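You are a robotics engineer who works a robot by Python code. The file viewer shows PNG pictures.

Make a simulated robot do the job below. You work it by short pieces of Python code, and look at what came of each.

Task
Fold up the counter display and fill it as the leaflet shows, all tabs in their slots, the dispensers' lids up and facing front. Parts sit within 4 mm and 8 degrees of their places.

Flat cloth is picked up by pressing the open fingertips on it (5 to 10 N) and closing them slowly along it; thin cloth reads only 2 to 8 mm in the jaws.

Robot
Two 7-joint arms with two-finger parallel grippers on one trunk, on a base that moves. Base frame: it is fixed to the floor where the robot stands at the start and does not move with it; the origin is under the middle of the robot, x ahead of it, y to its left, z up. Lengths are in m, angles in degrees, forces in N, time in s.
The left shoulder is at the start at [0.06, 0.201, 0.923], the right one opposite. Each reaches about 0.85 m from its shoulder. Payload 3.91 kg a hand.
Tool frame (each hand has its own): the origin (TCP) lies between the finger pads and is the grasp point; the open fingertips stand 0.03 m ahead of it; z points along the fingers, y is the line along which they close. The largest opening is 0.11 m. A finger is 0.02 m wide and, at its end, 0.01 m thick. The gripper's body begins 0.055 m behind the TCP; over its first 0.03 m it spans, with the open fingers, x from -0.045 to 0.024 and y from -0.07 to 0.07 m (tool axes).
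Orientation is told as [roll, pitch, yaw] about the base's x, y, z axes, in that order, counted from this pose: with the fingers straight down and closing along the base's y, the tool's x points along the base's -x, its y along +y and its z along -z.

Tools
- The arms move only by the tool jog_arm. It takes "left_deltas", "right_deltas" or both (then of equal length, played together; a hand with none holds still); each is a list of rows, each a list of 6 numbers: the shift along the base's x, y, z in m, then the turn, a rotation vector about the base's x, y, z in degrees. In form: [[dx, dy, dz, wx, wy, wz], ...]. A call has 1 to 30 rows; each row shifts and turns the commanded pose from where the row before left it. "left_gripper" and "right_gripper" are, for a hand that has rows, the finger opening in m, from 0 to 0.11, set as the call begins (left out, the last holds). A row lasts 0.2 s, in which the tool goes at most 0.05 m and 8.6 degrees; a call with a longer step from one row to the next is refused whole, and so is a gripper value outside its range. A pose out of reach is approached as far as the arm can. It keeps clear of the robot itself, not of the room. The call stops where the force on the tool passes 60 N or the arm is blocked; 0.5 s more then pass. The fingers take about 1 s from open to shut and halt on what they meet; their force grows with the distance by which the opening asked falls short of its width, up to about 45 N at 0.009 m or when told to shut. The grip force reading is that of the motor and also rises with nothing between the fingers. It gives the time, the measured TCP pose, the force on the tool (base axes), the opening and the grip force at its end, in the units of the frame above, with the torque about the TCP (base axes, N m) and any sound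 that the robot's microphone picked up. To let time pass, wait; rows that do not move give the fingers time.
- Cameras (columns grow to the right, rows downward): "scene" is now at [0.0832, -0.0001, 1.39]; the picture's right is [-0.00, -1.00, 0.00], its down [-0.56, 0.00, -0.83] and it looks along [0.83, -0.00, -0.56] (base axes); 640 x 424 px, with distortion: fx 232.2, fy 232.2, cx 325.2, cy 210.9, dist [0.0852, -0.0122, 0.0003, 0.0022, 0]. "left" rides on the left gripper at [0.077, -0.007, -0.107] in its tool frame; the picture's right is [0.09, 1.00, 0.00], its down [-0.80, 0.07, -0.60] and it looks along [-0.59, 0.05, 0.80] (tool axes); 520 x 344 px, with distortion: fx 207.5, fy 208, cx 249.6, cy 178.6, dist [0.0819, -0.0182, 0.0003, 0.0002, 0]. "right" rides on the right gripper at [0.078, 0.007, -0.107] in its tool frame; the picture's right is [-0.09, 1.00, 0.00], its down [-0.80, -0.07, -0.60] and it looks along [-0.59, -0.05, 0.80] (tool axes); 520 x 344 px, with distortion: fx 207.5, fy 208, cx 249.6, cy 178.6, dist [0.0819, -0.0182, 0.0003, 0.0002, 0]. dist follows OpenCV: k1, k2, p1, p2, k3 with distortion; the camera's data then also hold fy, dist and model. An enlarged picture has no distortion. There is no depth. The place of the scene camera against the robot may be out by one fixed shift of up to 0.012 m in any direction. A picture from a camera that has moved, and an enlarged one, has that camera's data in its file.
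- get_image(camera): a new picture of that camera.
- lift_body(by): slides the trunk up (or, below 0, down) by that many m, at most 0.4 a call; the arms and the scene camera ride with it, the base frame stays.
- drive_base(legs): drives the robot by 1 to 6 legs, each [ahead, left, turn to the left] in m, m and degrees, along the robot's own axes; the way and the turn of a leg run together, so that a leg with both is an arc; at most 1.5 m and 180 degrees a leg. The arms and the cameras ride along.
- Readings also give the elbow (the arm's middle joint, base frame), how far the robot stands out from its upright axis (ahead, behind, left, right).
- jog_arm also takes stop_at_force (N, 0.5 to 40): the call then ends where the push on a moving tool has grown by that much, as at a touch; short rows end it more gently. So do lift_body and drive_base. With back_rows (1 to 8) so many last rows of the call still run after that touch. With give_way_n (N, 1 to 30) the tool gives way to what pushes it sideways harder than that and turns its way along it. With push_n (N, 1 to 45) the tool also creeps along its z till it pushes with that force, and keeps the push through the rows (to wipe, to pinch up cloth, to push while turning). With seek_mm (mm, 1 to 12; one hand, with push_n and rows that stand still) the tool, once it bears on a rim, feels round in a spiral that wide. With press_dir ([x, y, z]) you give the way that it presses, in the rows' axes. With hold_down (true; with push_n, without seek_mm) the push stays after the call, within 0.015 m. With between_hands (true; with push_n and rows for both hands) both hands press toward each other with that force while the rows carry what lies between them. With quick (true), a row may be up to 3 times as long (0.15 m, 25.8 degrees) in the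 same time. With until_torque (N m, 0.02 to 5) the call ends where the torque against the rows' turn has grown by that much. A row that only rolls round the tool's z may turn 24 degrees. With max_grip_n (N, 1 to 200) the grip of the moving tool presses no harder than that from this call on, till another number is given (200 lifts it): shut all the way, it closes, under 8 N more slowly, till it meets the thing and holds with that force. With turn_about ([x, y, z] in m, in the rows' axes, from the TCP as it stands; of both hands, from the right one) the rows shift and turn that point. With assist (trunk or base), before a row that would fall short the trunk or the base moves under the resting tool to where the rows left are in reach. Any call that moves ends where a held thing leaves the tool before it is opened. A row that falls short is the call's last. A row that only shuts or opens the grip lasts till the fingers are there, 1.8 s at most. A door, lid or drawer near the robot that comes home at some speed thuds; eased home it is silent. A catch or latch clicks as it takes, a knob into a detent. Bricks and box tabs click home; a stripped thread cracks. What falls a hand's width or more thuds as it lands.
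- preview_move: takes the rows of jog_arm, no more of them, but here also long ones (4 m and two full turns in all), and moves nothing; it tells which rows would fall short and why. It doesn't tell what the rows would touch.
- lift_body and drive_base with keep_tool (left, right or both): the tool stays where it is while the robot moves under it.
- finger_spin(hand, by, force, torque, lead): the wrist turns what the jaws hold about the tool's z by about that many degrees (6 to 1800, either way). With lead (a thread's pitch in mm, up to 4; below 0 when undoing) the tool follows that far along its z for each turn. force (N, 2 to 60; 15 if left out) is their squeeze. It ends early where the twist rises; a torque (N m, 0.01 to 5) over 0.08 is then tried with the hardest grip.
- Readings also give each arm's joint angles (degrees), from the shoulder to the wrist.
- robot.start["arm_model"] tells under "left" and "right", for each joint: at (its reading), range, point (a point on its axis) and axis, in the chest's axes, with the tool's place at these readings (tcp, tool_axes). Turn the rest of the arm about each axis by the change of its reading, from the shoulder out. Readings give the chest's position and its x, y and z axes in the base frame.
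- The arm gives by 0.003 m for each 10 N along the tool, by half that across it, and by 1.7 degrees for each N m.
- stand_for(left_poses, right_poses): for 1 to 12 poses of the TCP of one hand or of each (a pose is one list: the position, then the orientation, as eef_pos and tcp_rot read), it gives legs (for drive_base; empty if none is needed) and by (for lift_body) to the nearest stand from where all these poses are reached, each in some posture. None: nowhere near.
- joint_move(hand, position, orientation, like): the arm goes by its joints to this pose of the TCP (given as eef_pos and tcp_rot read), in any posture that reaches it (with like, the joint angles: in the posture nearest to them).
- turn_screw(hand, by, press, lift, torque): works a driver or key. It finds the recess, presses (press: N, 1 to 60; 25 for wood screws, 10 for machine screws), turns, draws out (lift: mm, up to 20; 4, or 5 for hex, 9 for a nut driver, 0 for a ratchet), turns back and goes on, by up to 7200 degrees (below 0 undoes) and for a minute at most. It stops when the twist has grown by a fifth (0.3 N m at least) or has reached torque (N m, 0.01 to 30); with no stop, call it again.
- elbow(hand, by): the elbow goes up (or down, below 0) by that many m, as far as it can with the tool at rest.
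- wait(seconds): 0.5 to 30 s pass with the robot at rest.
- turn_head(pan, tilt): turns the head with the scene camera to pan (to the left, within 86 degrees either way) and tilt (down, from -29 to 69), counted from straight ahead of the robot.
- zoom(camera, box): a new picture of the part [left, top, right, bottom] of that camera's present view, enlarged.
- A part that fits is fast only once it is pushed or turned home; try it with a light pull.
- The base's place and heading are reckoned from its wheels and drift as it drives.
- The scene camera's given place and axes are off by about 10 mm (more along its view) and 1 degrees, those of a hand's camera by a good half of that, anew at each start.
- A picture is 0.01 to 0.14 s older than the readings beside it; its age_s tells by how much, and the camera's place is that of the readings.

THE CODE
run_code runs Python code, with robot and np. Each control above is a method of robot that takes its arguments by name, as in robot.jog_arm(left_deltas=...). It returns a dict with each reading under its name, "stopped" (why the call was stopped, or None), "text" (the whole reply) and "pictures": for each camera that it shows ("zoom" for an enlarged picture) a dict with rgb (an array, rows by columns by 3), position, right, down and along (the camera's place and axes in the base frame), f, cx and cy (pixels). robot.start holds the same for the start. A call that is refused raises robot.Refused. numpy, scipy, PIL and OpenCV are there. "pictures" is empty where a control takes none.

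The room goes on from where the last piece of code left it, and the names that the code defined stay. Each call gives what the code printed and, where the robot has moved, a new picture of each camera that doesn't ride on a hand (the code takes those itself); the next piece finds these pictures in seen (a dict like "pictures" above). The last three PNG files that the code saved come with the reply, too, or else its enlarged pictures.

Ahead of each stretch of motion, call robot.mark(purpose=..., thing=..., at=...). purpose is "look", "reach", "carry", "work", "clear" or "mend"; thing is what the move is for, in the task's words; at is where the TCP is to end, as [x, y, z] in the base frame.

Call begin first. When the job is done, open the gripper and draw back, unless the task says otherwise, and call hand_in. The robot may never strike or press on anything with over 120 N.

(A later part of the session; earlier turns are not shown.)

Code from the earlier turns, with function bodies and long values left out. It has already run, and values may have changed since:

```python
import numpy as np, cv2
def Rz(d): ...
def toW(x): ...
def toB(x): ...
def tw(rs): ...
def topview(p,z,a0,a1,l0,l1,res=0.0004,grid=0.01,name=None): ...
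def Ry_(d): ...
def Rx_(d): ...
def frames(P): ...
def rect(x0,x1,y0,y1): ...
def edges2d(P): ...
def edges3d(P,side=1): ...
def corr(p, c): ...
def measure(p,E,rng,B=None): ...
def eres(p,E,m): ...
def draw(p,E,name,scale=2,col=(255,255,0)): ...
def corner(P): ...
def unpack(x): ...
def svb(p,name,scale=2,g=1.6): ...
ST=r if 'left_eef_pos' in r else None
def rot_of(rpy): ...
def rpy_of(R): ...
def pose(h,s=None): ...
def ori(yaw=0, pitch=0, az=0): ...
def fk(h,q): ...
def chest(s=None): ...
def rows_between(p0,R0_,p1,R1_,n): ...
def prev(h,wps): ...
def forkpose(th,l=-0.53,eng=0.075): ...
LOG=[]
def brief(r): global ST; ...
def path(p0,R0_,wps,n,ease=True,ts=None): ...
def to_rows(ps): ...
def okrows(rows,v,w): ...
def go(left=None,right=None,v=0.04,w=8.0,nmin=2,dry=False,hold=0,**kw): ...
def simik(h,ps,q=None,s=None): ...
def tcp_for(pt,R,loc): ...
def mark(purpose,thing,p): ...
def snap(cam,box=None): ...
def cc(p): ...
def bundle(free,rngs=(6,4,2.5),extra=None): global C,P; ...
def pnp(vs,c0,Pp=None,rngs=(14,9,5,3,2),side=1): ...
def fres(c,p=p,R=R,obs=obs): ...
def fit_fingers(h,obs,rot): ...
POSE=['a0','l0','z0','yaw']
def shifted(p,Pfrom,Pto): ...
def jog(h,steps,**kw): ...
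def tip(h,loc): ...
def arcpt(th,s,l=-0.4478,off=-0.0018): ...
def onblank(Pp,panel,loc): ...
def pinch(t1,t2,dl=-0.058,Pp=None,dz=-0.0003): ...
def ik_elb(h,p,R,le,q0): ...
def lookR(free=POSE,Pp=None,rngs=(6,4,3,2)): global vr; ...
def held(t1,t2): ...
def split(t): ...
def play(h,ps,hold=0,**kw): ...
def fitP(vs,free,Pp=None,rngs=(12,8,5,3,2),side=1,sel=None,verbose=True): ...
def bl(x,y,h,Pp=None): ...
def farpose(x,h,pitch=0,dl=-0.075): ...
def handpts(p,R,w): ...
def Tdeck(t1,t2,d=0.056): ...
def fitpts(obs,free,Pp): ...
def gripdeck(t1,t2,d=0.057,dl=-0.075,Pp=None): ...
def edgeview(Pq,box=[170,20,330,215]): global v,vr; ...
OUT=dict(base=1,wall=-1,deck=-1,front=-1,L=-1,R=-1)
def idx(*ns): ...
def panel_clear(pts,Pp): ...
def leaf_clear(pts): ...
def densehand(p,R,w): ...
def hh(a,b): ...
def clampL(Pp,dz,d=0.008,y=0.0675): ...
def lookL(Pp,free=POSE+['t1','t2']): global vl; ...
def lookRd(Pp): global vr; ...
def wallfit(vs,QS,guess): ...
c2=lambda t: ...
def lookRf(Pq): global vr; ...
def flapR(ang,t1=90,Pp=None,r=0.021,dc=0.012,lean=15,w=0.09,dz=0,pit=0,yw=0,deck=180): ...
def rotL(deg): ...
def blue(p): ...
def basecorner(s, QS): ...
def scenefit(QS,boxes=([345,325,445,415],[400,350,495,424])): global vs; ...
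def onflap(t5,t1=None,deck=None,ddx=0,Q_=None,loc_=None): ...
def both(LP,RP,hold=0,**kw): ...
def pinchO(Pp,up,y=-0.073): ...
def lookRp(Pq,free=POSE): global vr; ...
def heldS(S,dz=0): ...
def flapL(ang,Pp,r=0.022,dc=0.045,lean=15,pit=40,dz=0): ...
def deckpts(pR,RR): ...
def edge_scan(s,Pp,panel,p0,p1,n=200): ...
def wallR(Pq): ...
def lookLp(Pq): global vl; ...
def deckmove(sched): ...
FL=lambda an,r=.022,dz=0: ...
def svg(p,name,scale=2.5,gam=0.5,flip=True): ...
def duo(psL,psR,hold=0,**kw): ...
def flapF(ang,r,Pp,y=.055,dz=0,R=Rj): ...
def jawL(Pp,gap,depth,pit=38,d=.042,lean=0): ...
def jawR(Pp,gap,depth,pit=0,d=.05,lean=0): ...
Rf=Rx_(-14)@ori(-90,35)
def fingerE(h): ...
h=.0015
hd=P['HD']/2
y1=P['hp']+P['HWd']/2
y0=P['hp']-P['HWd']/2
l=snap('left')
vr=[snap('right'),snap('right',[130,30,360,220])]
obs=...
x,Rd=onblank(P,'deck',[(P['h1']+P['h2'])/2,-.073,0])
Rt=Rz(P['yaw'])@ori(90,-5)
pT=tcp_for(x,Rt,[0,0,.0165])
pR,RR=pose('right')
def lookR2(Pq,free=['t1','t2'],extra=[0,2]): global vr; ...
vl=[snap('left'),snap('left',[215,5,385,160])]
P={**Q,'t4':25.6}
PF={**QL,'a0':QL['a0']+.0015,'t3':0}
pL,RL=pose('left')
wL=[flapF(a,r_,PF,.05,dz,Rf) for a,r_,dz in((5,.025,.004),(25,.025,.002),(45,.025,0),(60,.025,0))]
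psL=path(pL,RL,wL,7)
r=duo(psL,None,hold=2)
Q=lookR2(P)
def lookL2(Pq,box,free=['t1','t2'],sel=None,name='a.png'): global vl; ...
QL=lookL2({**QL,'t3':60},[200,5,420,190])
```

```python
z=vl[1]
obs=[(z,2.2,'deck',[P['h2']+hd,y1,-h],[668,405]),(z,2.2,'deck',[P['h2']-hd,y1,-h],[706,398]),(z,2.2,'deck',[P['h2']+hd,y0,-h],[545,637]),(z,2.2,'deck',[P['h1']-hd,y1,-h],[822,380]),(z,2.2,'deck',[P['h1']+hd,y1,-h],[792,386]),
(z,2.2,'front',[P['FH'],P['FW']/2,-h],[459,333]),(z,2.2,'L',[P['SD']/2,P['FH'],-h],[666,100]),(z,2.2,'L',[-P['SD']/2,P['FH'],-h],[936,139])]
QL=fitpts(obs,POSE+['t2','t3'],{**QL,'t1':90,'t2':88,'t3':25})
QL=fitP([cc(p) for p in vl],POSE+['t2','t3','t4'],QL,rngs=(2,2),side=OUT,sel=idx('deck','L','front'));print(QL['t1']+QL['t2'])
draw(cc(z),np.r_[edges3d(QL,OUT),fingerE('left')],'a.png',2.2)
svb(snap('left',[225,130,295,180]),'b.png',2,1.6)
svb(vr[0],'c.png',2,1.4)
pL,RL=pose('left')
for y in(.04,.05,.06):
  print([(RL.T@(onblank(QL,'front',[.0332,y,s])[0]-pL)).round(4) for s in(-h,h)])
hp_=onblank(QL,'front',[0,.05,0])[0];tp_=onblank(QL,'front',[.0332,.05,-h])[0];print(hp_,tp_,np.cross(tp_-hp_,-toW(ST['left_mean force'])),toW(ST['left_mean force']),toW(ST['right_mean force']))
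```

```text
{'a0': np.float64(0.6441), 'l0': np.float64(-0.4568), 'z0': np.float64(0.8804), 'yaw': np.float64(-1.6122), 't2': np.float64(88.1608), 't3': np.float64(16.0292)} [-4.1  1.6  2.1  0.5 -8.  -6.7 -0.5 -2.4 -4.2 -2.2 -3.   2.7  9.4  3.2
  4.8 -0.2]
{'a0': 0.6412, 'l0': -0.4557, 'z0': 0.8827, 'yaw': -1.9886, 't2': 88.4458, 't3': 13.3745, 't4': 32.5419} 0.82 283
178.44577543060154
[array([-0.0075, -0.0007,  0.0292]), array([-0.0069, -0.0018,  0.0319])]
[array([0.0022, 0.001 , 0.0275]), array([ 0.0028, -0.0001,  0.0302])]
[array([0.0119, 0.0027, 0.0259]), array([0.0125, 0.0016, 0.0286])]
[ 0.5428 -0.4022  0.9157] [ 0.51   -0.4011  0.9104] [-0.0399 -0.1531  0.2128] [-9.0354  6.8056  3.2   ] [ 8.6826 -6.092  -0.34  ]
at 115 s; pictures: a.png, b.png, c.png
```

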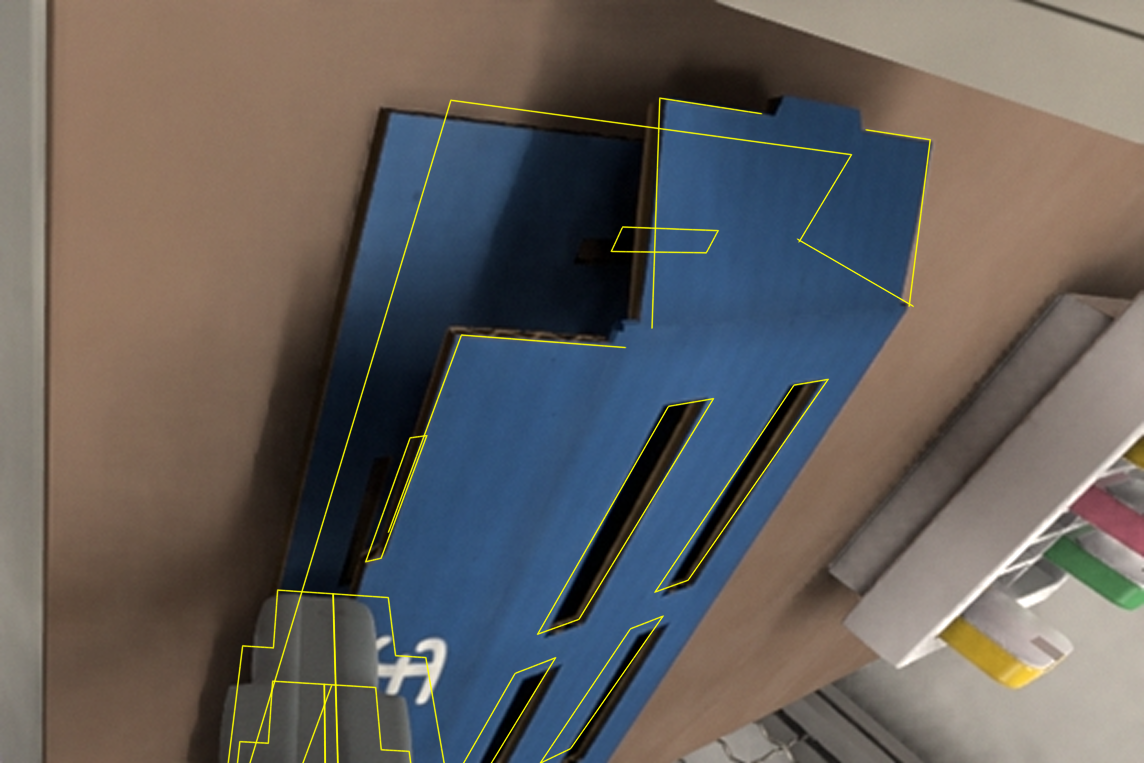

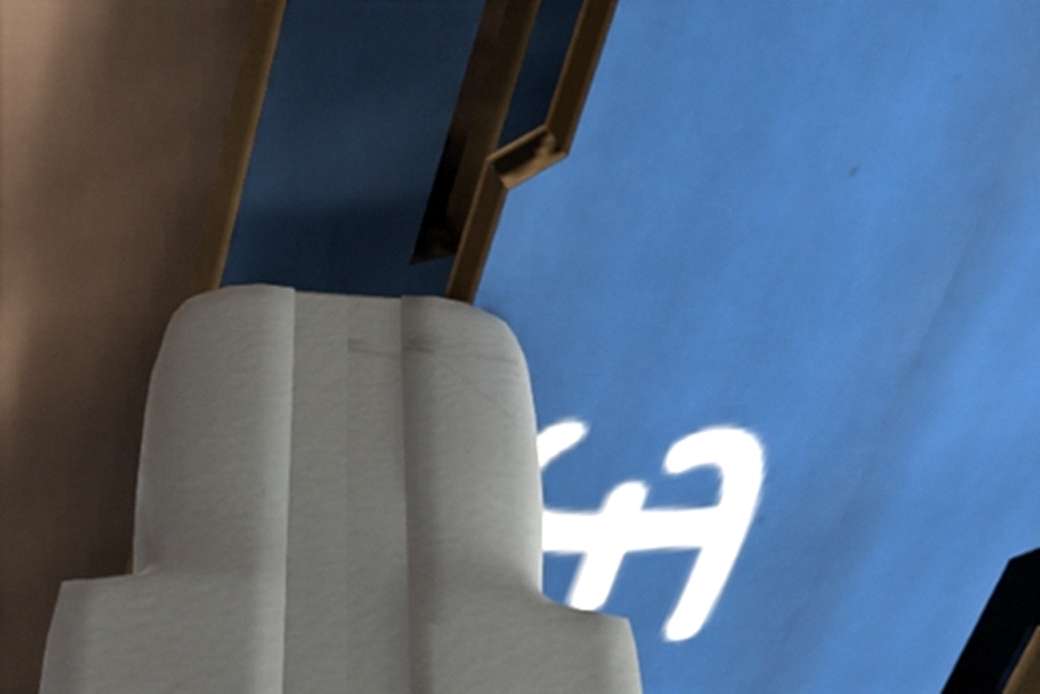

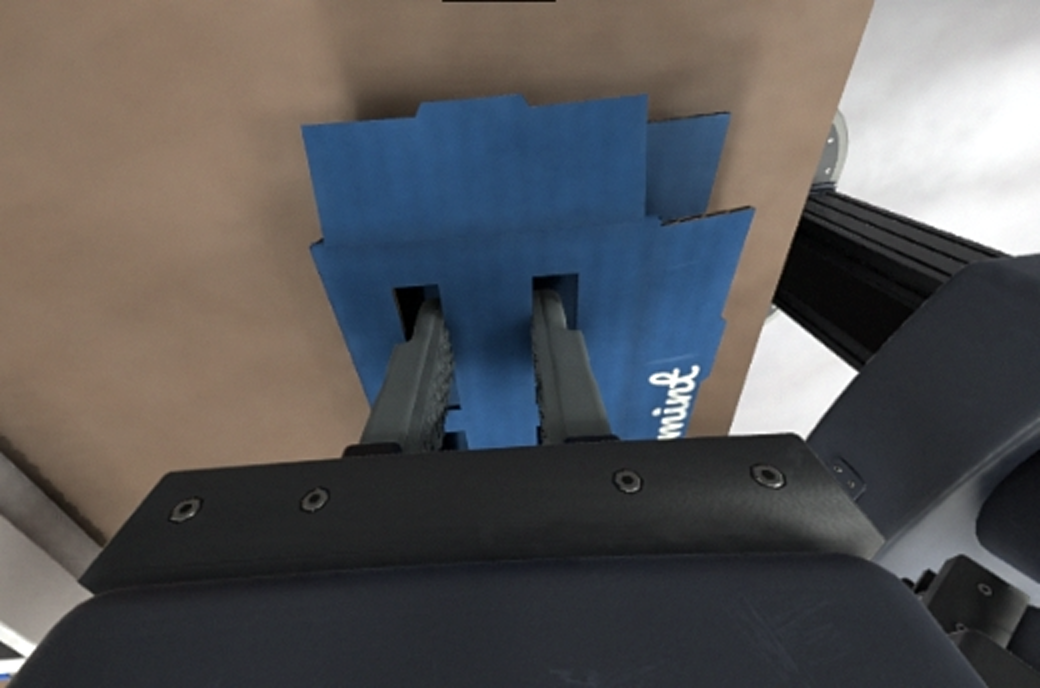

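```python
for i,r in enumerate(LOG[:23]):
    if i<8: continue
    s=''
    for h_ in('left','right'):
        p,R=pose(h_,r)
        s+=f" | {h_[0]} {p.round(4)} {rpy_of(R).round(0)} F{toW(r[h_+'_force']).round(1)} T{toW(r[h_+'_wrist_torque']).round(2)} w{r[h_+'_gripper_width']}"
    print(i,r['time_s'],s)
r=robot.wait(seconds=2);brief(r)
print(toW(ST['left_mean force']),toW(ST['right_mean force']))
vr=[snap('right'),snap('right',[130,30,390,220]),snap('right',[300,40,390,130])]
Q=fitP([cc(p) for p in vr],POSE+['t2'],{**Q,'t1':90,'t2':88.4,'a0':.6465,'z0':.8826},rngs=(10,8,6,4,3,2),side=OUT,sel=idx('deck'))
Q=fitP([cc(p) for p in vr],POSE+['t2','t3','t5'],{**Q,'t3':18},rngs=(6,4,3,2),side=OUT,sel=idx('deck','front','R'))
draw(cc(vr[1]),edges3d(Q,OUT),'a.png',2.2);draw(cc(vr[2]),edges3d(Q,OUT),'b.png',2.2)
```

```text
8 23.3  | l [ 0.5725 -0.3782  0.9106] [ -0. -46. -30.] F[-0.1  0.4 15.8] T[-0.07 -0.21  0.  ] w0.0494 | r [ 0.7555 -0.4505  0.9128] [ 2.  0. 90.] F[ 5.7 -1.3 -0.2] T[-0.02 -0.17 -0.07] w0.1102
9 25.7  | l [ 0.5722 -0.378   0.9106] [ -0. -46. -30.] F[-0.4  0.3 15.9] T[-0.06 -0.24 -0.02] w0.0494 | r [ 0.746  -0.4517  0.9521] [ 2.  0. 90.] F[-0.2 -0.1  0.5] T[-0.    0.01  0.03] w0.1102
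10 28.1  | l [ 0.5725 -0.3781  0.9106] [ -0. -46. -30.] F[ 0.4 -0.  16.2] T[-0.09 -0.2   0.01] w0.0494 | r [ 0.7276 -0.5178  0.9193] [-0. -0. 88.] F[-0.2  0.   0.4] T[-0.04 -0.    0.01] w0.0346
11 29.0  | l [ 0.5725 -0.3781  0.9106] [ -0. -46. -30.] F[ 0.4 -0.6 15.4] T[-0.12 -0.15 -0.04] w0.0494 | r [ 0.7276 -0.5173  0.9197] [-0. -0. 89.] F[-0.8 -0.5 -0.4] T[-0.01  0.02 -0.02] w0.0346
12 30.0  | l [ 0.5725 -0.3781  0.9106] [ -0. -46. -30.] F[ 0.2 -0.9 15.9] T[-0.09 -0.21  0.  ] w0.0494 | r [ 0.7252 -0.5179  0.9104] [ 0. -0. 89.] F[-0.4 -1.1  1.1] T[-0.02 -0.03 -0.03] w0.0346
13 31.2  | l [ 0.5725 -0.378   0.9106] [ -0. -46. -30.] F[ 0.4 -0.  15.3] T[-0.11 -0.24  0.01] w0.0494 | r [ 0.7266 -0.5156  0.9104] [ 0. -0. 89.] F[-2.2  0.8  1.8] T[0.08 0.05 0.01] w0.0283
14 33.1  | l [ 0.5727 -0.3779  0.9106] [ -0. -46. -30.] F[-1.5  0.7 16.1] T[-0.1  -0.22 -0.01] w0.0494 | r [ 0.7037 -0.515   0.9424] [-30.  -0.  89.] F[-0.5  1.9 -1.4] T[-0.07  0.03  0.04] w0.0283
15 36.1  | l [ 0.5727 -0.3779  0.9106] [ -0. -46. -30.] F[-0.5  0.1 16.4] T[-0.07 -0.26 -0.02] w0.0494 | r [ 0.6299 -0.5171  0.9643] [-84.  -0.  89.] F[ 0.7  0.  -1.1] T[-0.02  0.01  0.02] w0.0283
16 37.4  | l [ 0.5726 -0.3779  0.9106] [ -0. -46. -30.] F[ 0.6 -0.6 15.5] T[-0.05 -0.22  0.  ] w0.0494 | r [ 0.6279 -0.5165  0.9627] [-84.  -0.  89.] F[-0.2  0.4  0.3] T[-0.03  0.01  0.  ] w0.0342
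17 41.2  | l [ 0.5726 -0.378   0.9106] [ -0. -46. -30.] F[ 0.3 -0.2 15. ] T[-0.11 -0.22 -0.01] w0.0494 | r [ 0.7522 -0.5353  0.9379] [ 6.  0. 89.] F[ 1.  -0.7 -0.5] T[-0.03 -0.01  0.03] w0.1099
18 44.4  | l [ 0.5726 -0.3781  0.9106] [ -0. -46. -30.] F[-0.  -0.8 15.4] T[-0.1  -0.22 -0.01] w0.0494 | r [ 0.5626 -0.5313  0.9926] [ 0. -0. 88.] F[0.6 1.  1.2] T[-0.01 -0.05 -0.02] w0.1099
19 46.3  | l [ 0.5725 -0.3781  0.9106] [ -0. -46. -30.] F[ 0.6  0.4 16.1] T[-0.1  -0.25 -0.01] w0.0494 | r [ 0.6134 -0.5312  0.9939] [-17.   0.  88.] F[0.4 0.3 0.3] T[ 0.05 -0.01 -0.02] w0.0822
20 51.3  | l [ 0.5725 -0.3781  0.9106] [ -0. -46. -30.] F[ 0.3 -0.7 16. ] T[-0.1  -0.22  0.05] w0.0494 | r [ 0.6139 -0.5312  0.9944] [-17.   0.  88.] F[-0.8 -0.2 -0.3] T[0.18 0.08 0.08] w0.0024
21 52.9  | l [ 0.5725 -0.3781  0.9106] [ -0. -46. -30.] F[ 0.4 -0.3 15.6] T[-0.1  -0.2   0.03] w0.0494 | r [ 0.6134 -0.5312  0.9944] [-17.  -0.  88.] F[-1.5  1.   1.1] T[ 0.    0.1  -0.14] w0.0025
22 55.6  | l [ 0.5723 -0.3779  0.9106] [ -0. -46. -30.] F[-0.5  0.3 15.3] T[-0.09 -0.2   0.03] w0.0494 | r [ 0.6027 -0.5314  0.9578] [-51.   0.  89.] F[ 0.6 -2.2  5. ] T[ 0.15 -0.16  0.23] w0.0024
t 117.3 stopped: None
  left [ 0.4937 -0.3981  0.9321] rpyW [ 35.  -13.6 -89.4] F [-8.8  6.3  3.7] T [0.16 0.1  0.17] w 0.0 34.0 elb [ 0.368 -0.194  1.365] q [-67.  49.   4. 119. -85.  38.  60.]
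  right [ 0.594  -0.5258  0.937 ] rpyW [ 2.5  0.1 88.6] F [ 7.9 -5.9  0.9] T [ 0.03 -0.59 -0.58] w 0.0278 37.1 elb [ 0.41  -0.457  1.377] q [ -35.   31.  -54.  115.    7.   43. -107.]
  > left_mean force: [-10.6, 0.69, 3.62]
  > right_mean force: [10.01, -0.53, 0.12]
[-8.7306  6.0508  3.62  ] [ 8.3073 -5.6098  0.12  ]
{'a0': 0.6468, 'l0': -0.4552, 'z0': 0.8908, 'yaw': -2.2129, 't2': 87.9996} 0.24 74
{'a0': 0.647, 'l0': -0.4549, 'z0': 0.8917, 'yaw': -2.137, 't2': 88.4973, 't3': 13.6136, 't5': 18.4873} 0.26 263
at 117 s; pictures: scene, a.png, b.png
```

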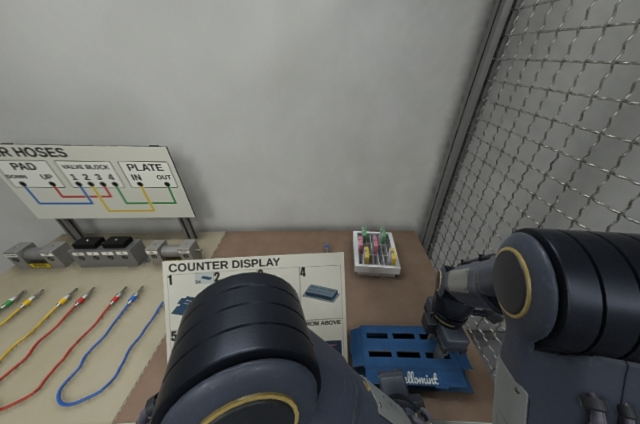

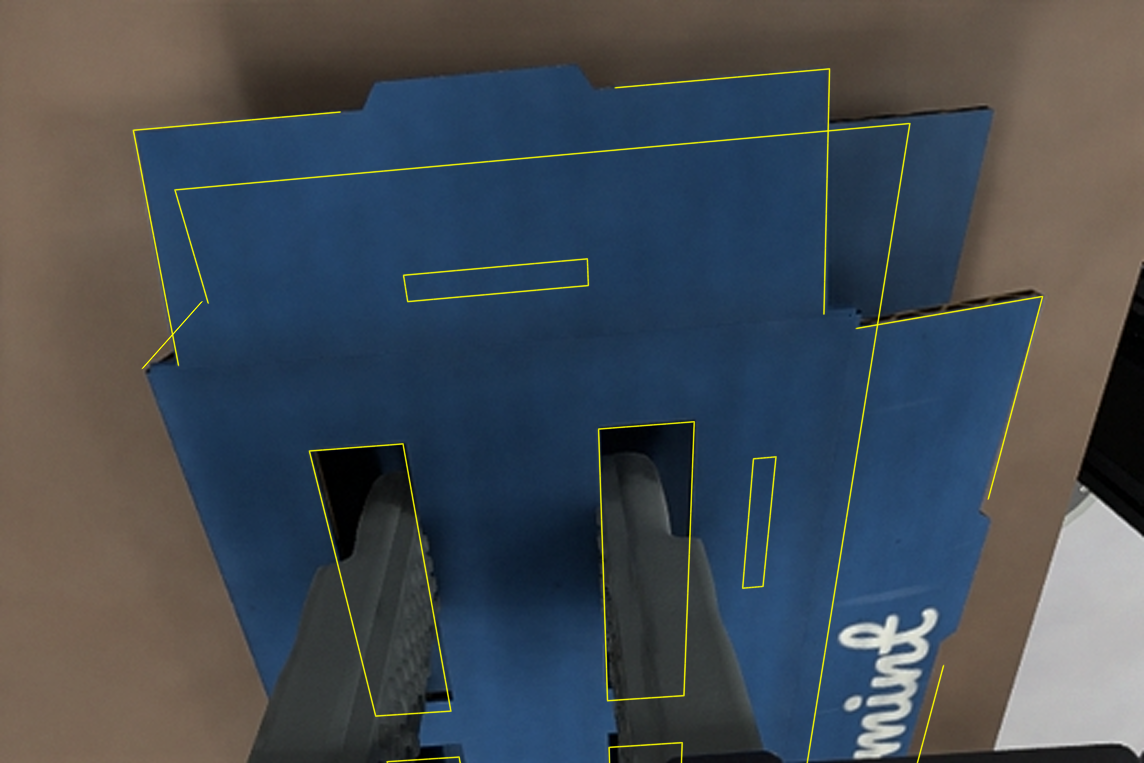

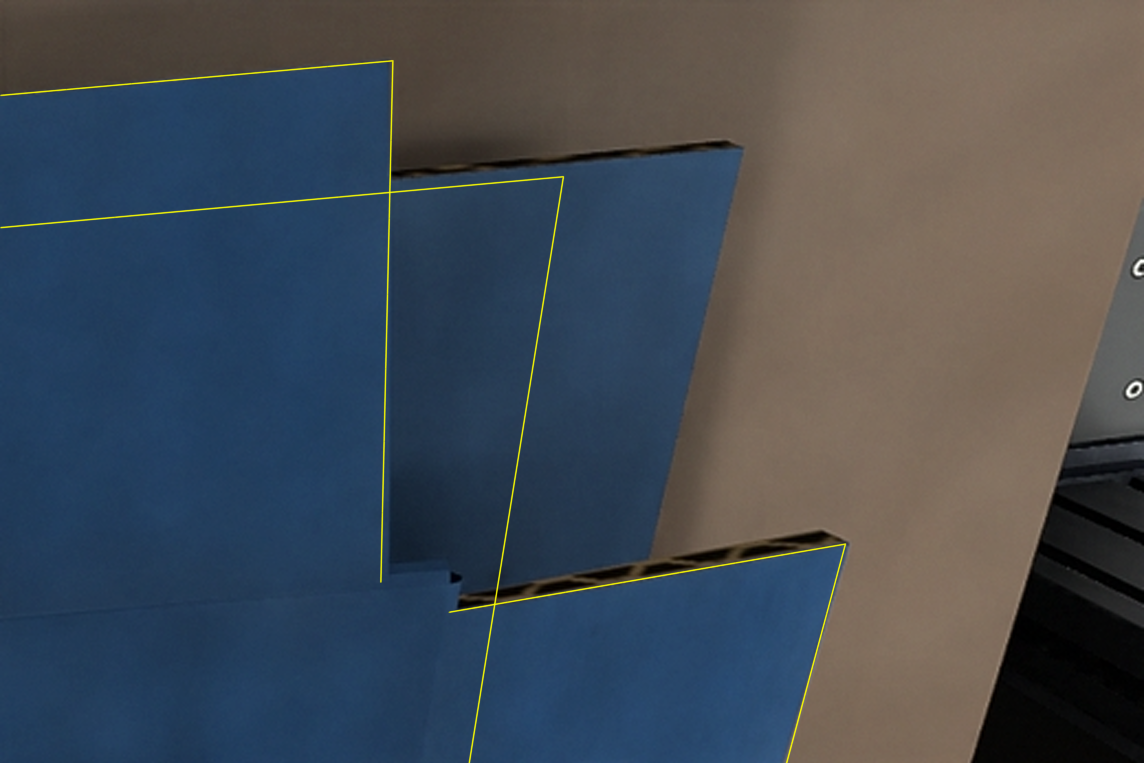

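```python
def sideL(ang,r_,Pp,d=.035,dz=0,pit=42,lean=0,dy=0):
    x,_=onblank({**Pp,'t4':ang},'L',[d-Pp['DD']/2,r_,-.0015]);R=Rz(Pp['yaw'])@Rx_(-lean)@ori(-90,pit)
    return tcp_for(x+[0,dy,dz],R,[-.0085,-.008,.028]),R
PF={**PF,'a0':.634,'l0':-.4545,'yaw':0}
pL,RL=pose('left');pR,RR=pose('right')
for pit in(42,46):
  e=sideL(26,.0135,PF,dz=.012,pit=pit)
  wL=[(pL+[-.008,.006,.03],RL),(pL+[.012,.03,.052],Rx_(-9)@ori(-90,37)),(e[0]+[-.02,-.008,.018],e[1]),e]
  psL=path(pL,RL,wL,12,ts=[0,.22,.45,.82,1])
  fol=[sideL(a,r_,PF,pit=pit) for a,r_ in((45,.0175),(60,.023),(75,.025),(90,.025))]
  print(pit,[(leaf_clear(densehand(*x,0)),panel_clear(densehand(*x,0),PF)[1]) for x in psL[3:]+fol])
  print(robot.preview_move(left_deltas=to_rows(psL+fol))['text'],densehand(*fol[-1],0)[:,2].min())
zs=snap('scene',[325,300,415,400]);svb(zs,'a.png',2,1.4)
svb(snap('left'),'b.png',2,1.3)
```

```text
42 [(0.1008, 0.0), (0.0982, 0.0046), (0.0853, 0.0104), (0.0682, 0.0156), (0.0466, 0.0176), (0.0282, 0.0184), (0.0189, 0.0166), (0.0141, 0.0126), (0.0121, 0.0088), (0.0115, 0.0073), (0.0104, 0.0), (0.0082, 0.0), (0.0081, 0.0), (0.0124, 0.0)]
every row is in reach 0.8916359397345553
46 [(0.1008, 0.0), (0.0982, 0.0046), (0.0853, 0.0104), (0.0682, 0.0157), (0.0468, 0.0177), (0.0282, 0.0185), (0.0189, 0.0166), (0.0141, 0.0126), (0.012, 0.0088), (0.0115, 0.0069), (0.0105, 0.0), (0.0109, 0.0), (0.0145, 0.0), (0.0172, 0.0)]
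every row is in reach 0.8916324942566325
at 117 s; pictures: scene, a.png, b.png
```

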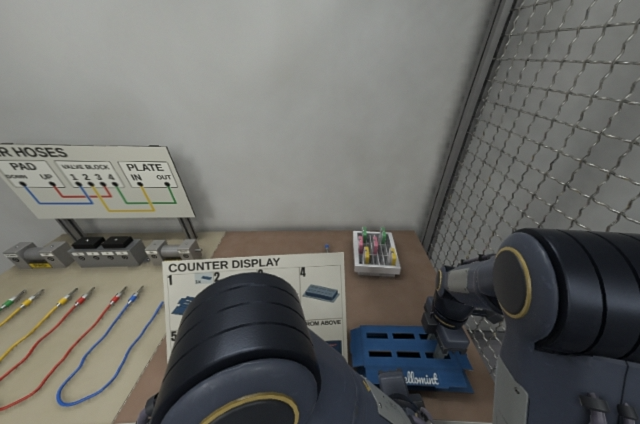

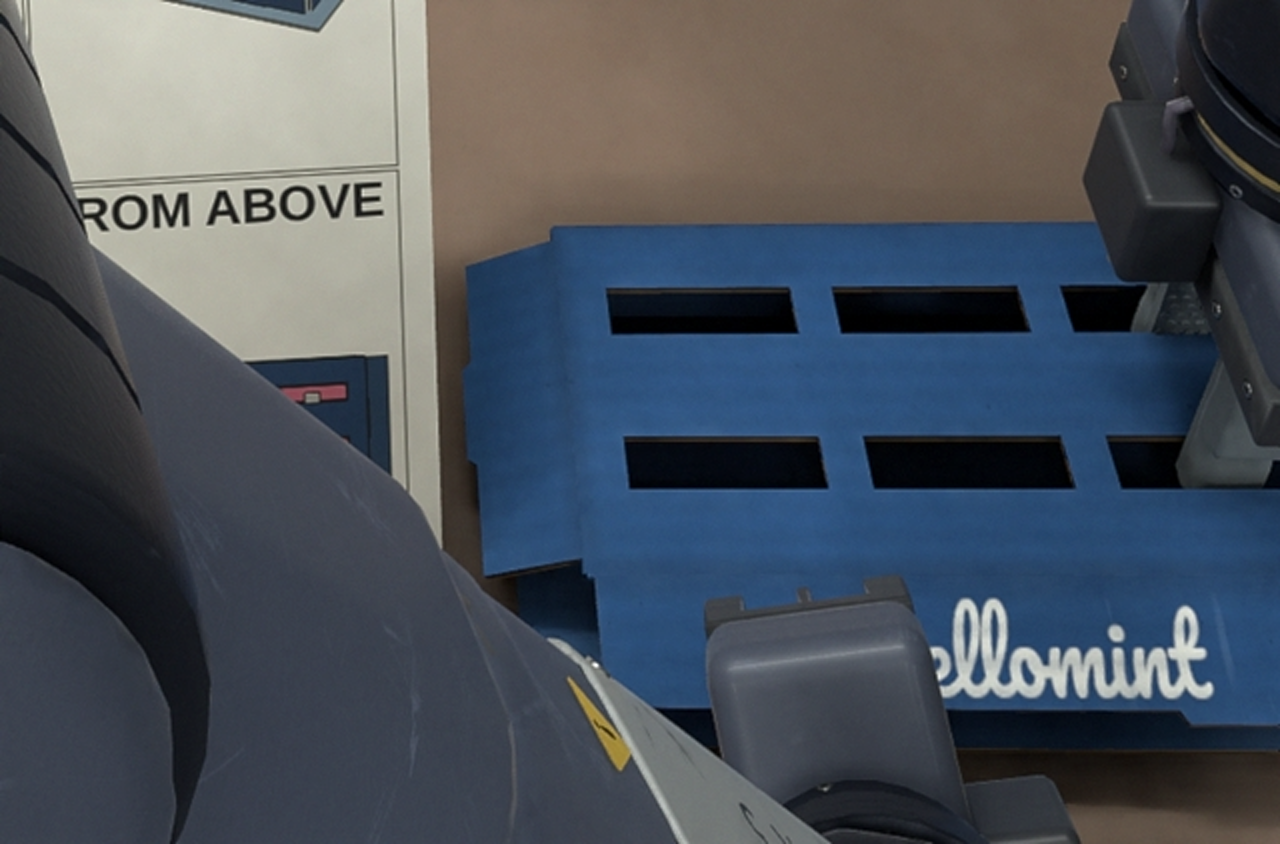

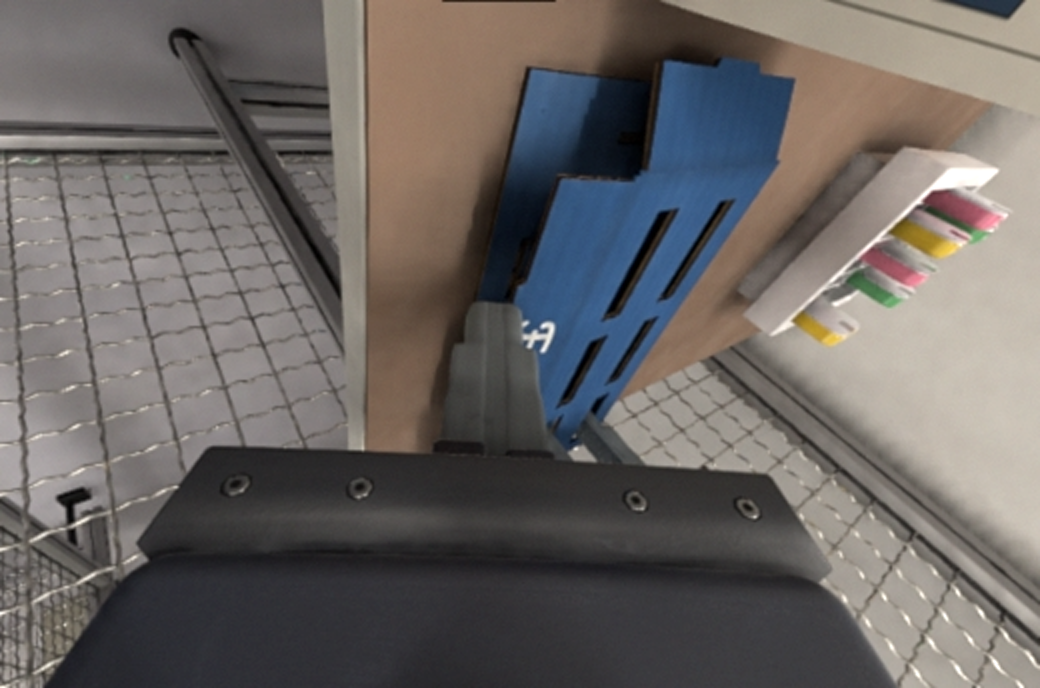

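```python
e=sideL(26,.0135,PF,dz=.013,pit=46);e=(e[0]+[-.002,.0,.002],e[1])
wL=[(pL+[-.010,.006,.033],RL),(pL+[.010,.03,.055],Rx_(-9)@ori(-90,38)),(e[0]+[-.02,-.008,.018],e[1]),e]
psL=path(pL,RL,wL,11,ts=[0,.22,.45,.82,1])
mark('reach','left flap',e[0])
r=duo(psL,[(pR,RR)]*2,right_gripper=.033)
r=robot.jog_arm(right_deltas=[[0.]*6],right_gripper=.0);brief(r)
Q=lookR2(P,['t1','t2','t5'])
draw(cc(vr[1]),edges3d(Q,OUT),'b.png',2)
l=snap('left');draw(cc(l),edges3d({**Q,'a0':Q['a0']-.003,'l0':Q['l0']-.002},OUT),'a.png',2.2)
zs=snap('scene',[325,300,415,400]);svb(zs,'c.png',2,1.4)
```

```text
t 119.8 stopped: None
  left [ 0.5893 -0.3234  0.9543] rpyW [ 45.9   0.  -90.7] F [ 0.4 -0.7 -0.1] T [ 0.01 -0.02  0.04] w 0.0 33.5 elb [ 0.39  -0.167  1.367] q [-60.  46.  -4. 120. -92.  44.  46.]
  right [ 0.5922 -0.5237  0.9363] rpyW [ 4.1  0.1 89.7] F [-0.9 -0.  -0.5] T [-0.01  0.02 -0.04] w 0.0327 0.0 elb [ 0.414 -0.453  1.376] q [ -35.   32.  -54.  115.    6.   44. -108.]
  > left joints allow a turn about the tool's z of: [220.0, -120.0]
  > right joints allow a turn about the tool's z of: [140.0, -90.0]
t 120.3 stopped: None
  left [ 0.5893 -0.3235  0.9544] rpyW [ 45.9  -0.1 -90.7] F [-0.5  0.1  0.5] T [-0.03  0.03  0.01] w 0.0 33.9 elb [ 0.39  -0.167  1.367] q [-60.  46.  -4. 120. -92.  44.  46.]
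  right [ 0.5922 -0.5243  0.9366] rpyW [ 4.3  0.  89.9] F [0.5 0.6 0.2] T [0.01 0.03 0.02] w 0.0273 44.4 elb [ 0.412 -0.455  1.38 ] q [ -35.   31.  -54.  115.    6.   45. -108.]
  > left_mean force: [-0.08, 0.12, -0.31]
  > right_mean force: [0.12, 0.0, 0.2]
  > right joints allow a turn about the tool's z of: [140.0, -90.0]
{'a0': 0.6302, 'l0': -0.4567, 'z0': 0.882, 'yaw': -0.3083, 't1': 75.3574, 't2': 87.388, 't5': 21.2425} 0.12 172
deck 162.7
at 120 s; pictures: scene, b.png, a.png, c.png
```

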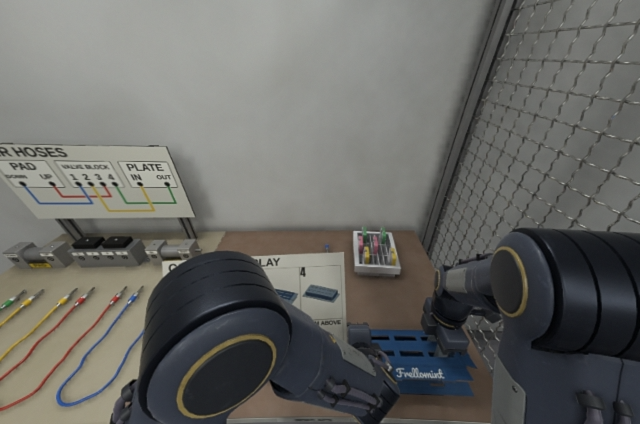

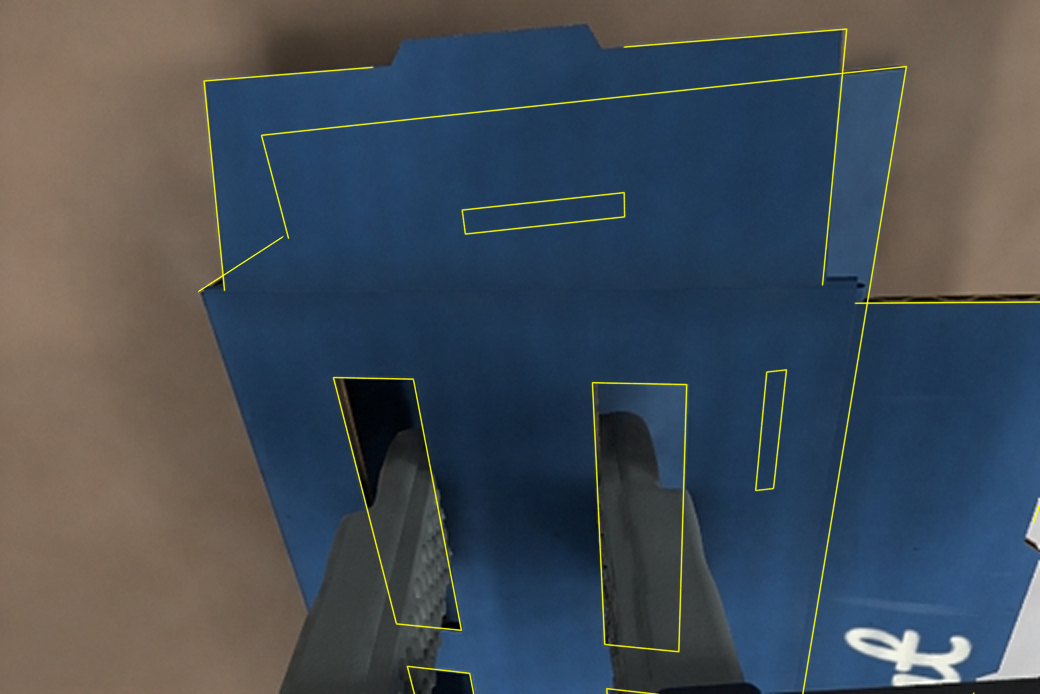

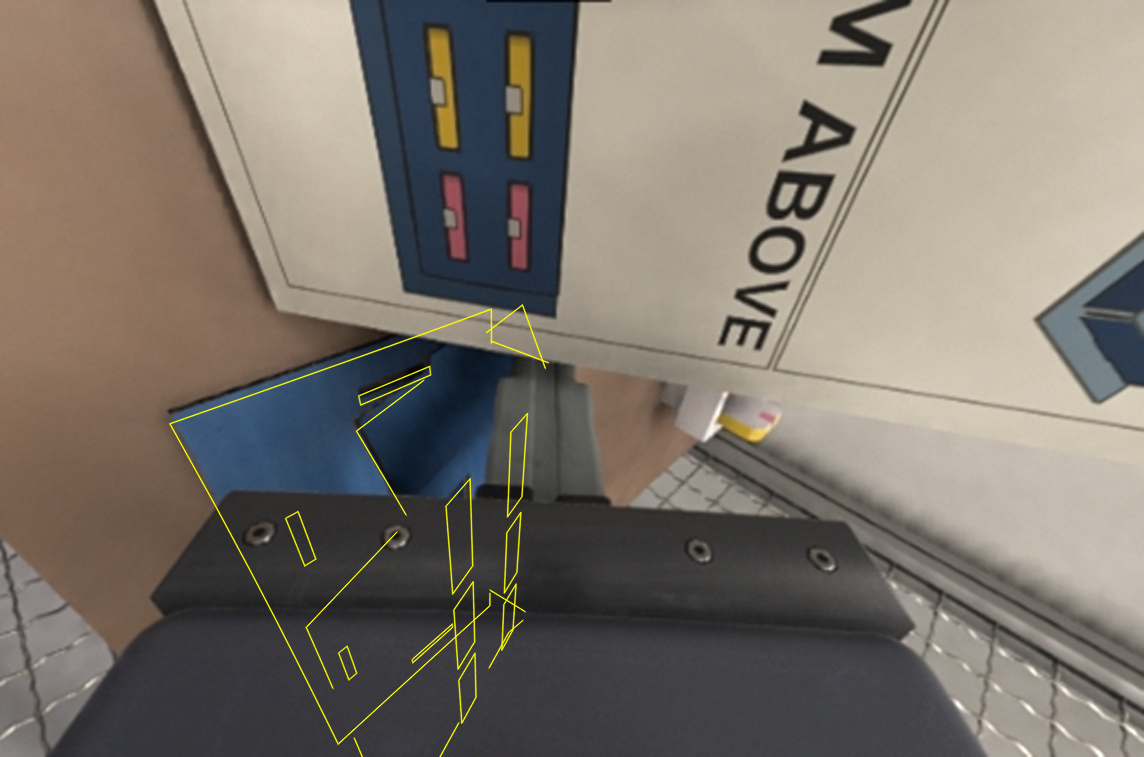

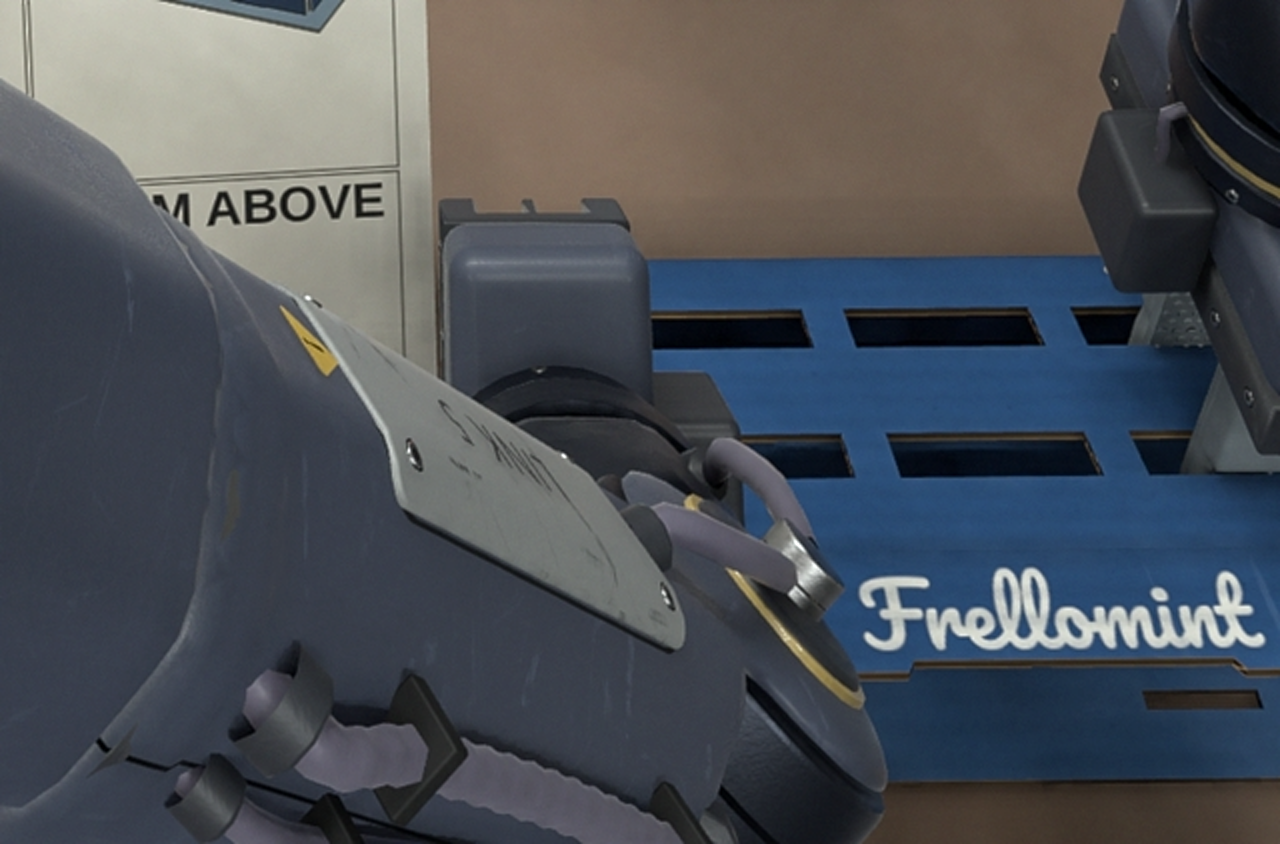

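```python
P={**Q,'t4':25.6}
pR,RR=pose('right');o,Rd=frames(P)['deck'];G=(Rd.T@(pR-o),Rd.T@RR)
wR=deckmove([(77,165,.002),(88,171,.0025)])
PF={**P,'t1':87,'t2':84,'a0':P['a0']-.002,'z0':.8825}
pL,RL=pose('left')
wL=[sideL(a,r_,PF,pit=46,dy=dy) for a,r_,dy in((26,.016,0),(45,.020,0),(60,.024,-.001),(75,.025,-.003))]
psL=path(pL,RL,wL,10,ts=[0,.4,.62,.82,1]);psR=path(pR,RR,wR,4)
print([leaf_clear(densehand(*x,0)) for x in psL],[w[0].round(4) for w in wL])
mark('work','left flap',wL[-1][0])
r=duo(psL,psR,hold=2);print(toW(ST['left_mean force']).round(1),toW(ST['right_mean force']).round(1))
Q=lookR2({**P,'t1':87,'t2':84,'l0':P['l0']+pose('right')[0][1]-pR[1]},['t1','t2','t5'])
draw(cc(vr[1]),edges3d(Q,OUT),'b.png',2)
l=snap('left',[70,100,290,230]);draw(cc(l),edges3d({**Q,'t4':70,'a0':Q['a0']-.003},OUT),'a.png',2.2);svb(l,'c.png',2.2,2)
```

```text
[0.0116, 0.0115, 0.0114, 0.0111, 0.0108, 0.0104, 0.0103, 0.012, 0.0153, 0.0189, 0.0203] [array([ 0.5805, -0.323 ,  0.9378]), array([ 0.5794, -0.3228,  0.9305]), array([ 0.5783, -0.3257,  0.9236]), array([ 0.5777, -0.3331,  0.9199])]
t 122.8 stopped: None
  left [ 0.5765 -0.3301  0.9205] rpyW [ 46.2   0.1 -91.1] F [-1.5 11.4  8.3] T [-0.06  0.09 -0.67] w 0.0 34.3 elb [ 0.398 -0.2    1.348] q [-61.  53.  -4. 121. -98.  45.  55.]
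  right [ 0.5804 -0.5266  0.9293] rpyW [-5.6  0.3 90.4] F [ 1.7 -9.6  0.6] T [-0.07 -0.61  0.33] w 0.0275 44.4 elb [ 0.388 -0.473  1.387] q [ -36.   26.  -54.  124.    5.   30. -110.]
  > left_mean force: [-6.68, 9.3, 7.97]
  > right_mean force: [6.65, -6.21, 1.33]
  > left joints allow a turn about the tool's z of: [220.0, -120.0]
  > right joints allow a turn about the tool's z of: [140.0, -100.0]
[-0.9 11.4  8. ] [ 2.5 -8.7  1.3]
{'a0': 0.6315, 'l0': -0.458, 'z0': 0.8823, 'yaw': 0.574, 't1': 88.5281, 't2': 84.7588, 't5': 20.8648} 0.12 190
deck 173.3
at 123 s; pictures: scene, b.png, a.png, c.png
```

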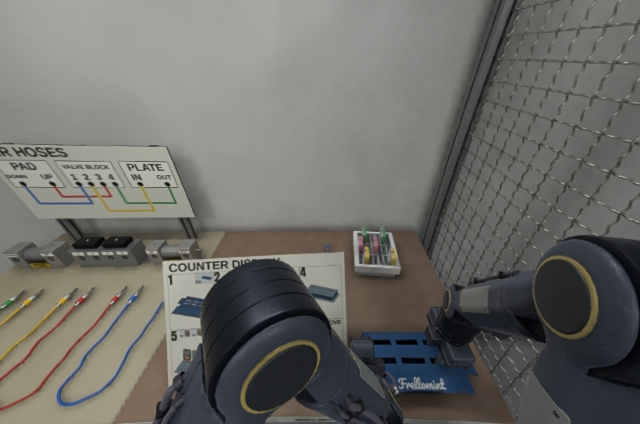

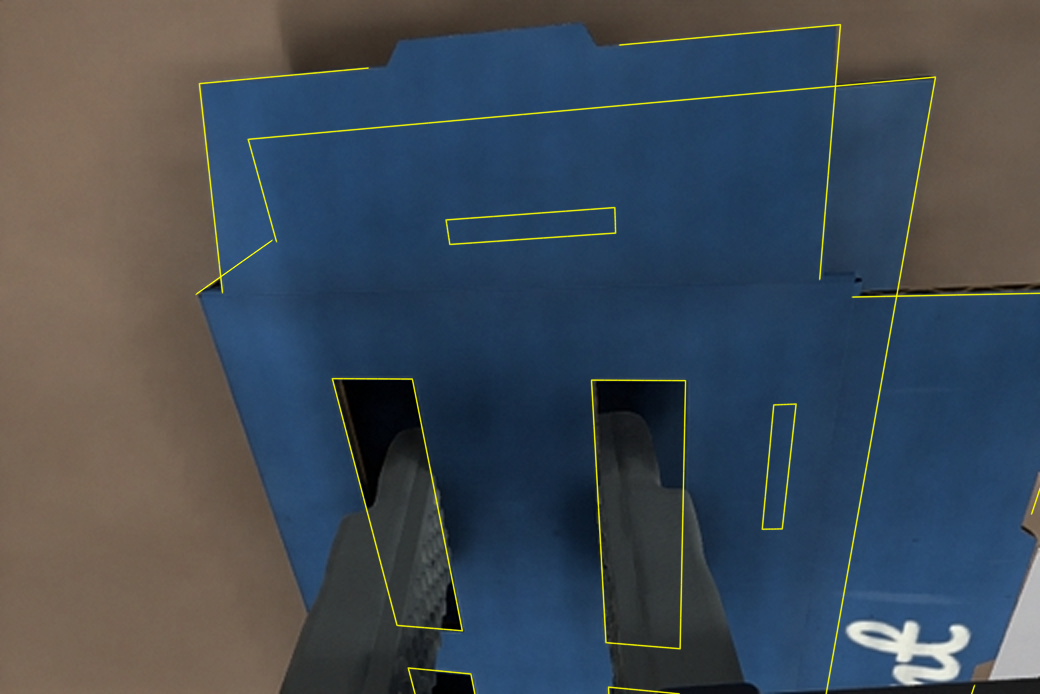

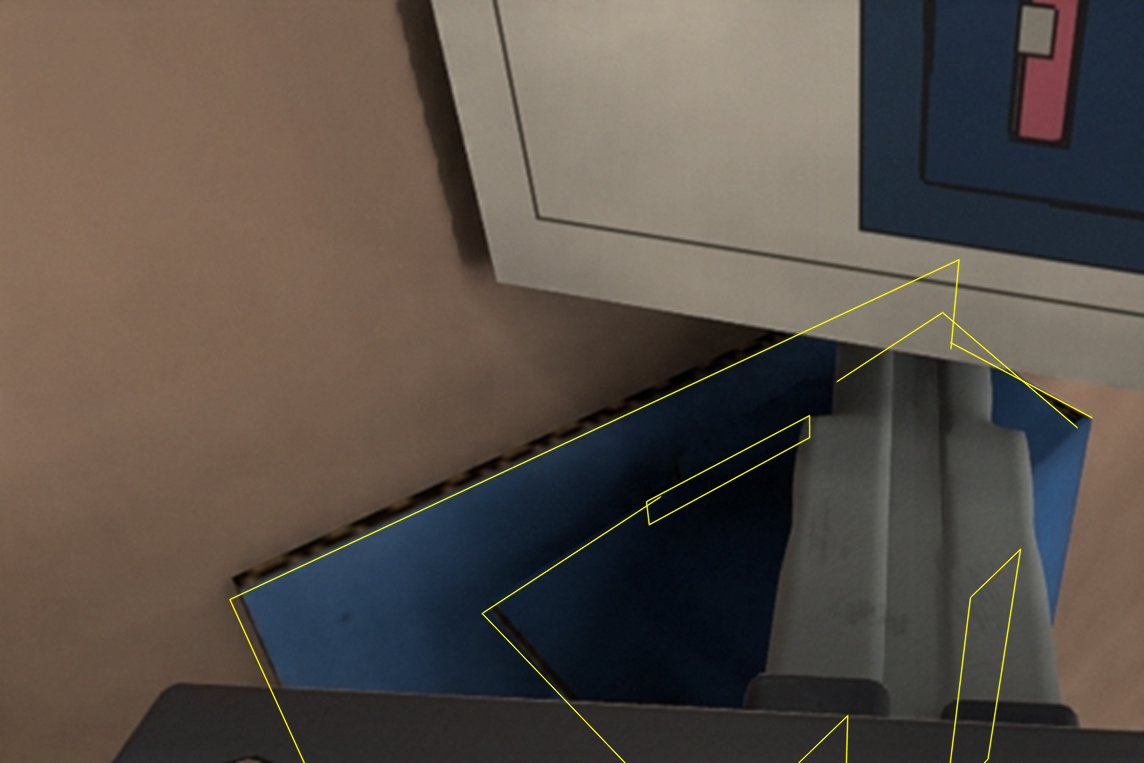

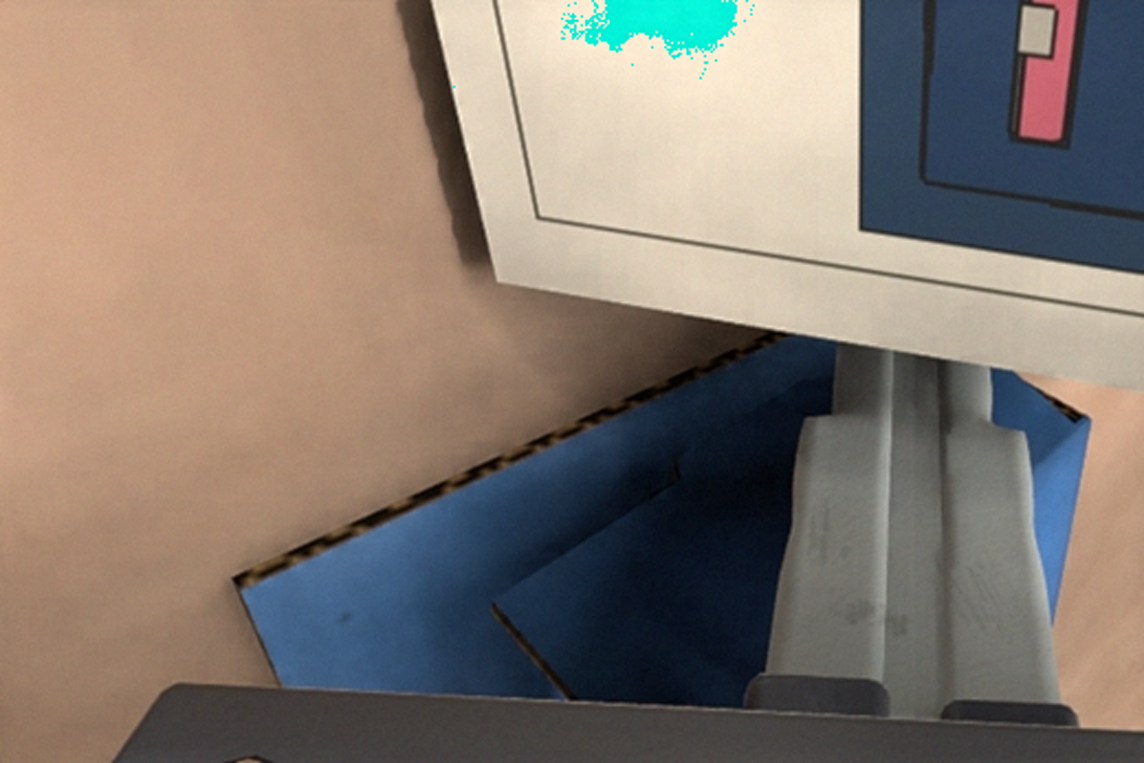

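```python
pL,RL=pose('left');DC=np.array([-.0085,-.008,.028]);x=pL+RL@DC;print(x)
def LW(dx,pit): R=ori(-90.5,pit);return tcp_for(x+dx,R,DC),R
wL=[LW([-.002,.004,.001],44),LW([-.008,.003,.001],36),LW([-.008,-.005,.001],36)]
psL=path(pL,RL,wL,7,ease=False,ts=[0,.15,.57,1])
PC={**Q,'t4':75,'a0':Q['a0']-.002}
def bodypts(p,R):
    g=np.stack(np.meshgrid(np.linspace(-.024,.024,13),np.linspace(-.07,.07,57),[-.055,-.06,-.07,-.08]),-1).reshape(-1,3);return p+g@R.T
print([(leaf_clear(densehand(*w,0)),panel_clear(bodypts(*w),PC)) for w in psL])
mark('work','left flap',wL[-1][0])
r=duo(psL,None,hold=2);print(toW(ST['left_mean force']).round(1),toW(ST['right_mean force']).round(1))
Q=lookR2(Q,['t1','t2','t5'])
l=snap('left',[110,130,290,230]);draw(cc(l),edges3d({**Q,'t4':88,'a0':Q['a0']-.002},OUT),'a.png',2.2)
svg(snap('left',[150,140,250,215]),'c.png',2.2,.5,False)
```

```text
[ 0.591  -0.3388  0.8953]
[(0.0171, ('front', 0.0)), (0.0136, ('front', 0.0013)), (0.0137, ('front', 0.0013)), (0.0141, ('front', 0.0029)), (0.0113, ('front', 0.0058)), (0.0119, ('front', 0.0058)), (0.0135, ('front', 0.0058)), (0.0159, ('front', 0.0058))]
t 124.7 stopped: None
  left [ 0.5727 -0.3344  0.9225] rpyW [ 36.3   0.6 -89.2] F [ 0.5  6.  -0.2] T [0.15 0.03 0.06] w 0.0 34.1 elb [ 0.409 -0.176  1.352] q [-56.  50.   0. 116. -81.  42.  37.]
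  right [ 0.5806 -0.5263  0.9298] rpyW [-4.8  0.3 90.2] F [-0.2 -6.   4.3] T [-0.06 -0.22  0.2 ] w 0.0275 44.6 elb [ 0.39  -0.47   1.391] q [ -36.   26.  -55.  123.    5.   31. -109.]
  > left_mean force: [-2.99, 5.41, -0.42]
  > right_mean force: [2.24, -4.94, 5.45]
  > left joints allow a turn about the tool's z of: [210.0, -170.0]
[ 0.2  6.2 -0.4] [-0.6 -5.4  5.4]
{'a0': 0.6302, 'l0': -0.4578, 'z0': 0.882, 'yaw': 0.5251, 't1': 90.484, 't2': 82.0073, 't5': 21.0606} 0.16 181
deck 172.5
at 125 s; pictures: scene, a.png, c.png
```

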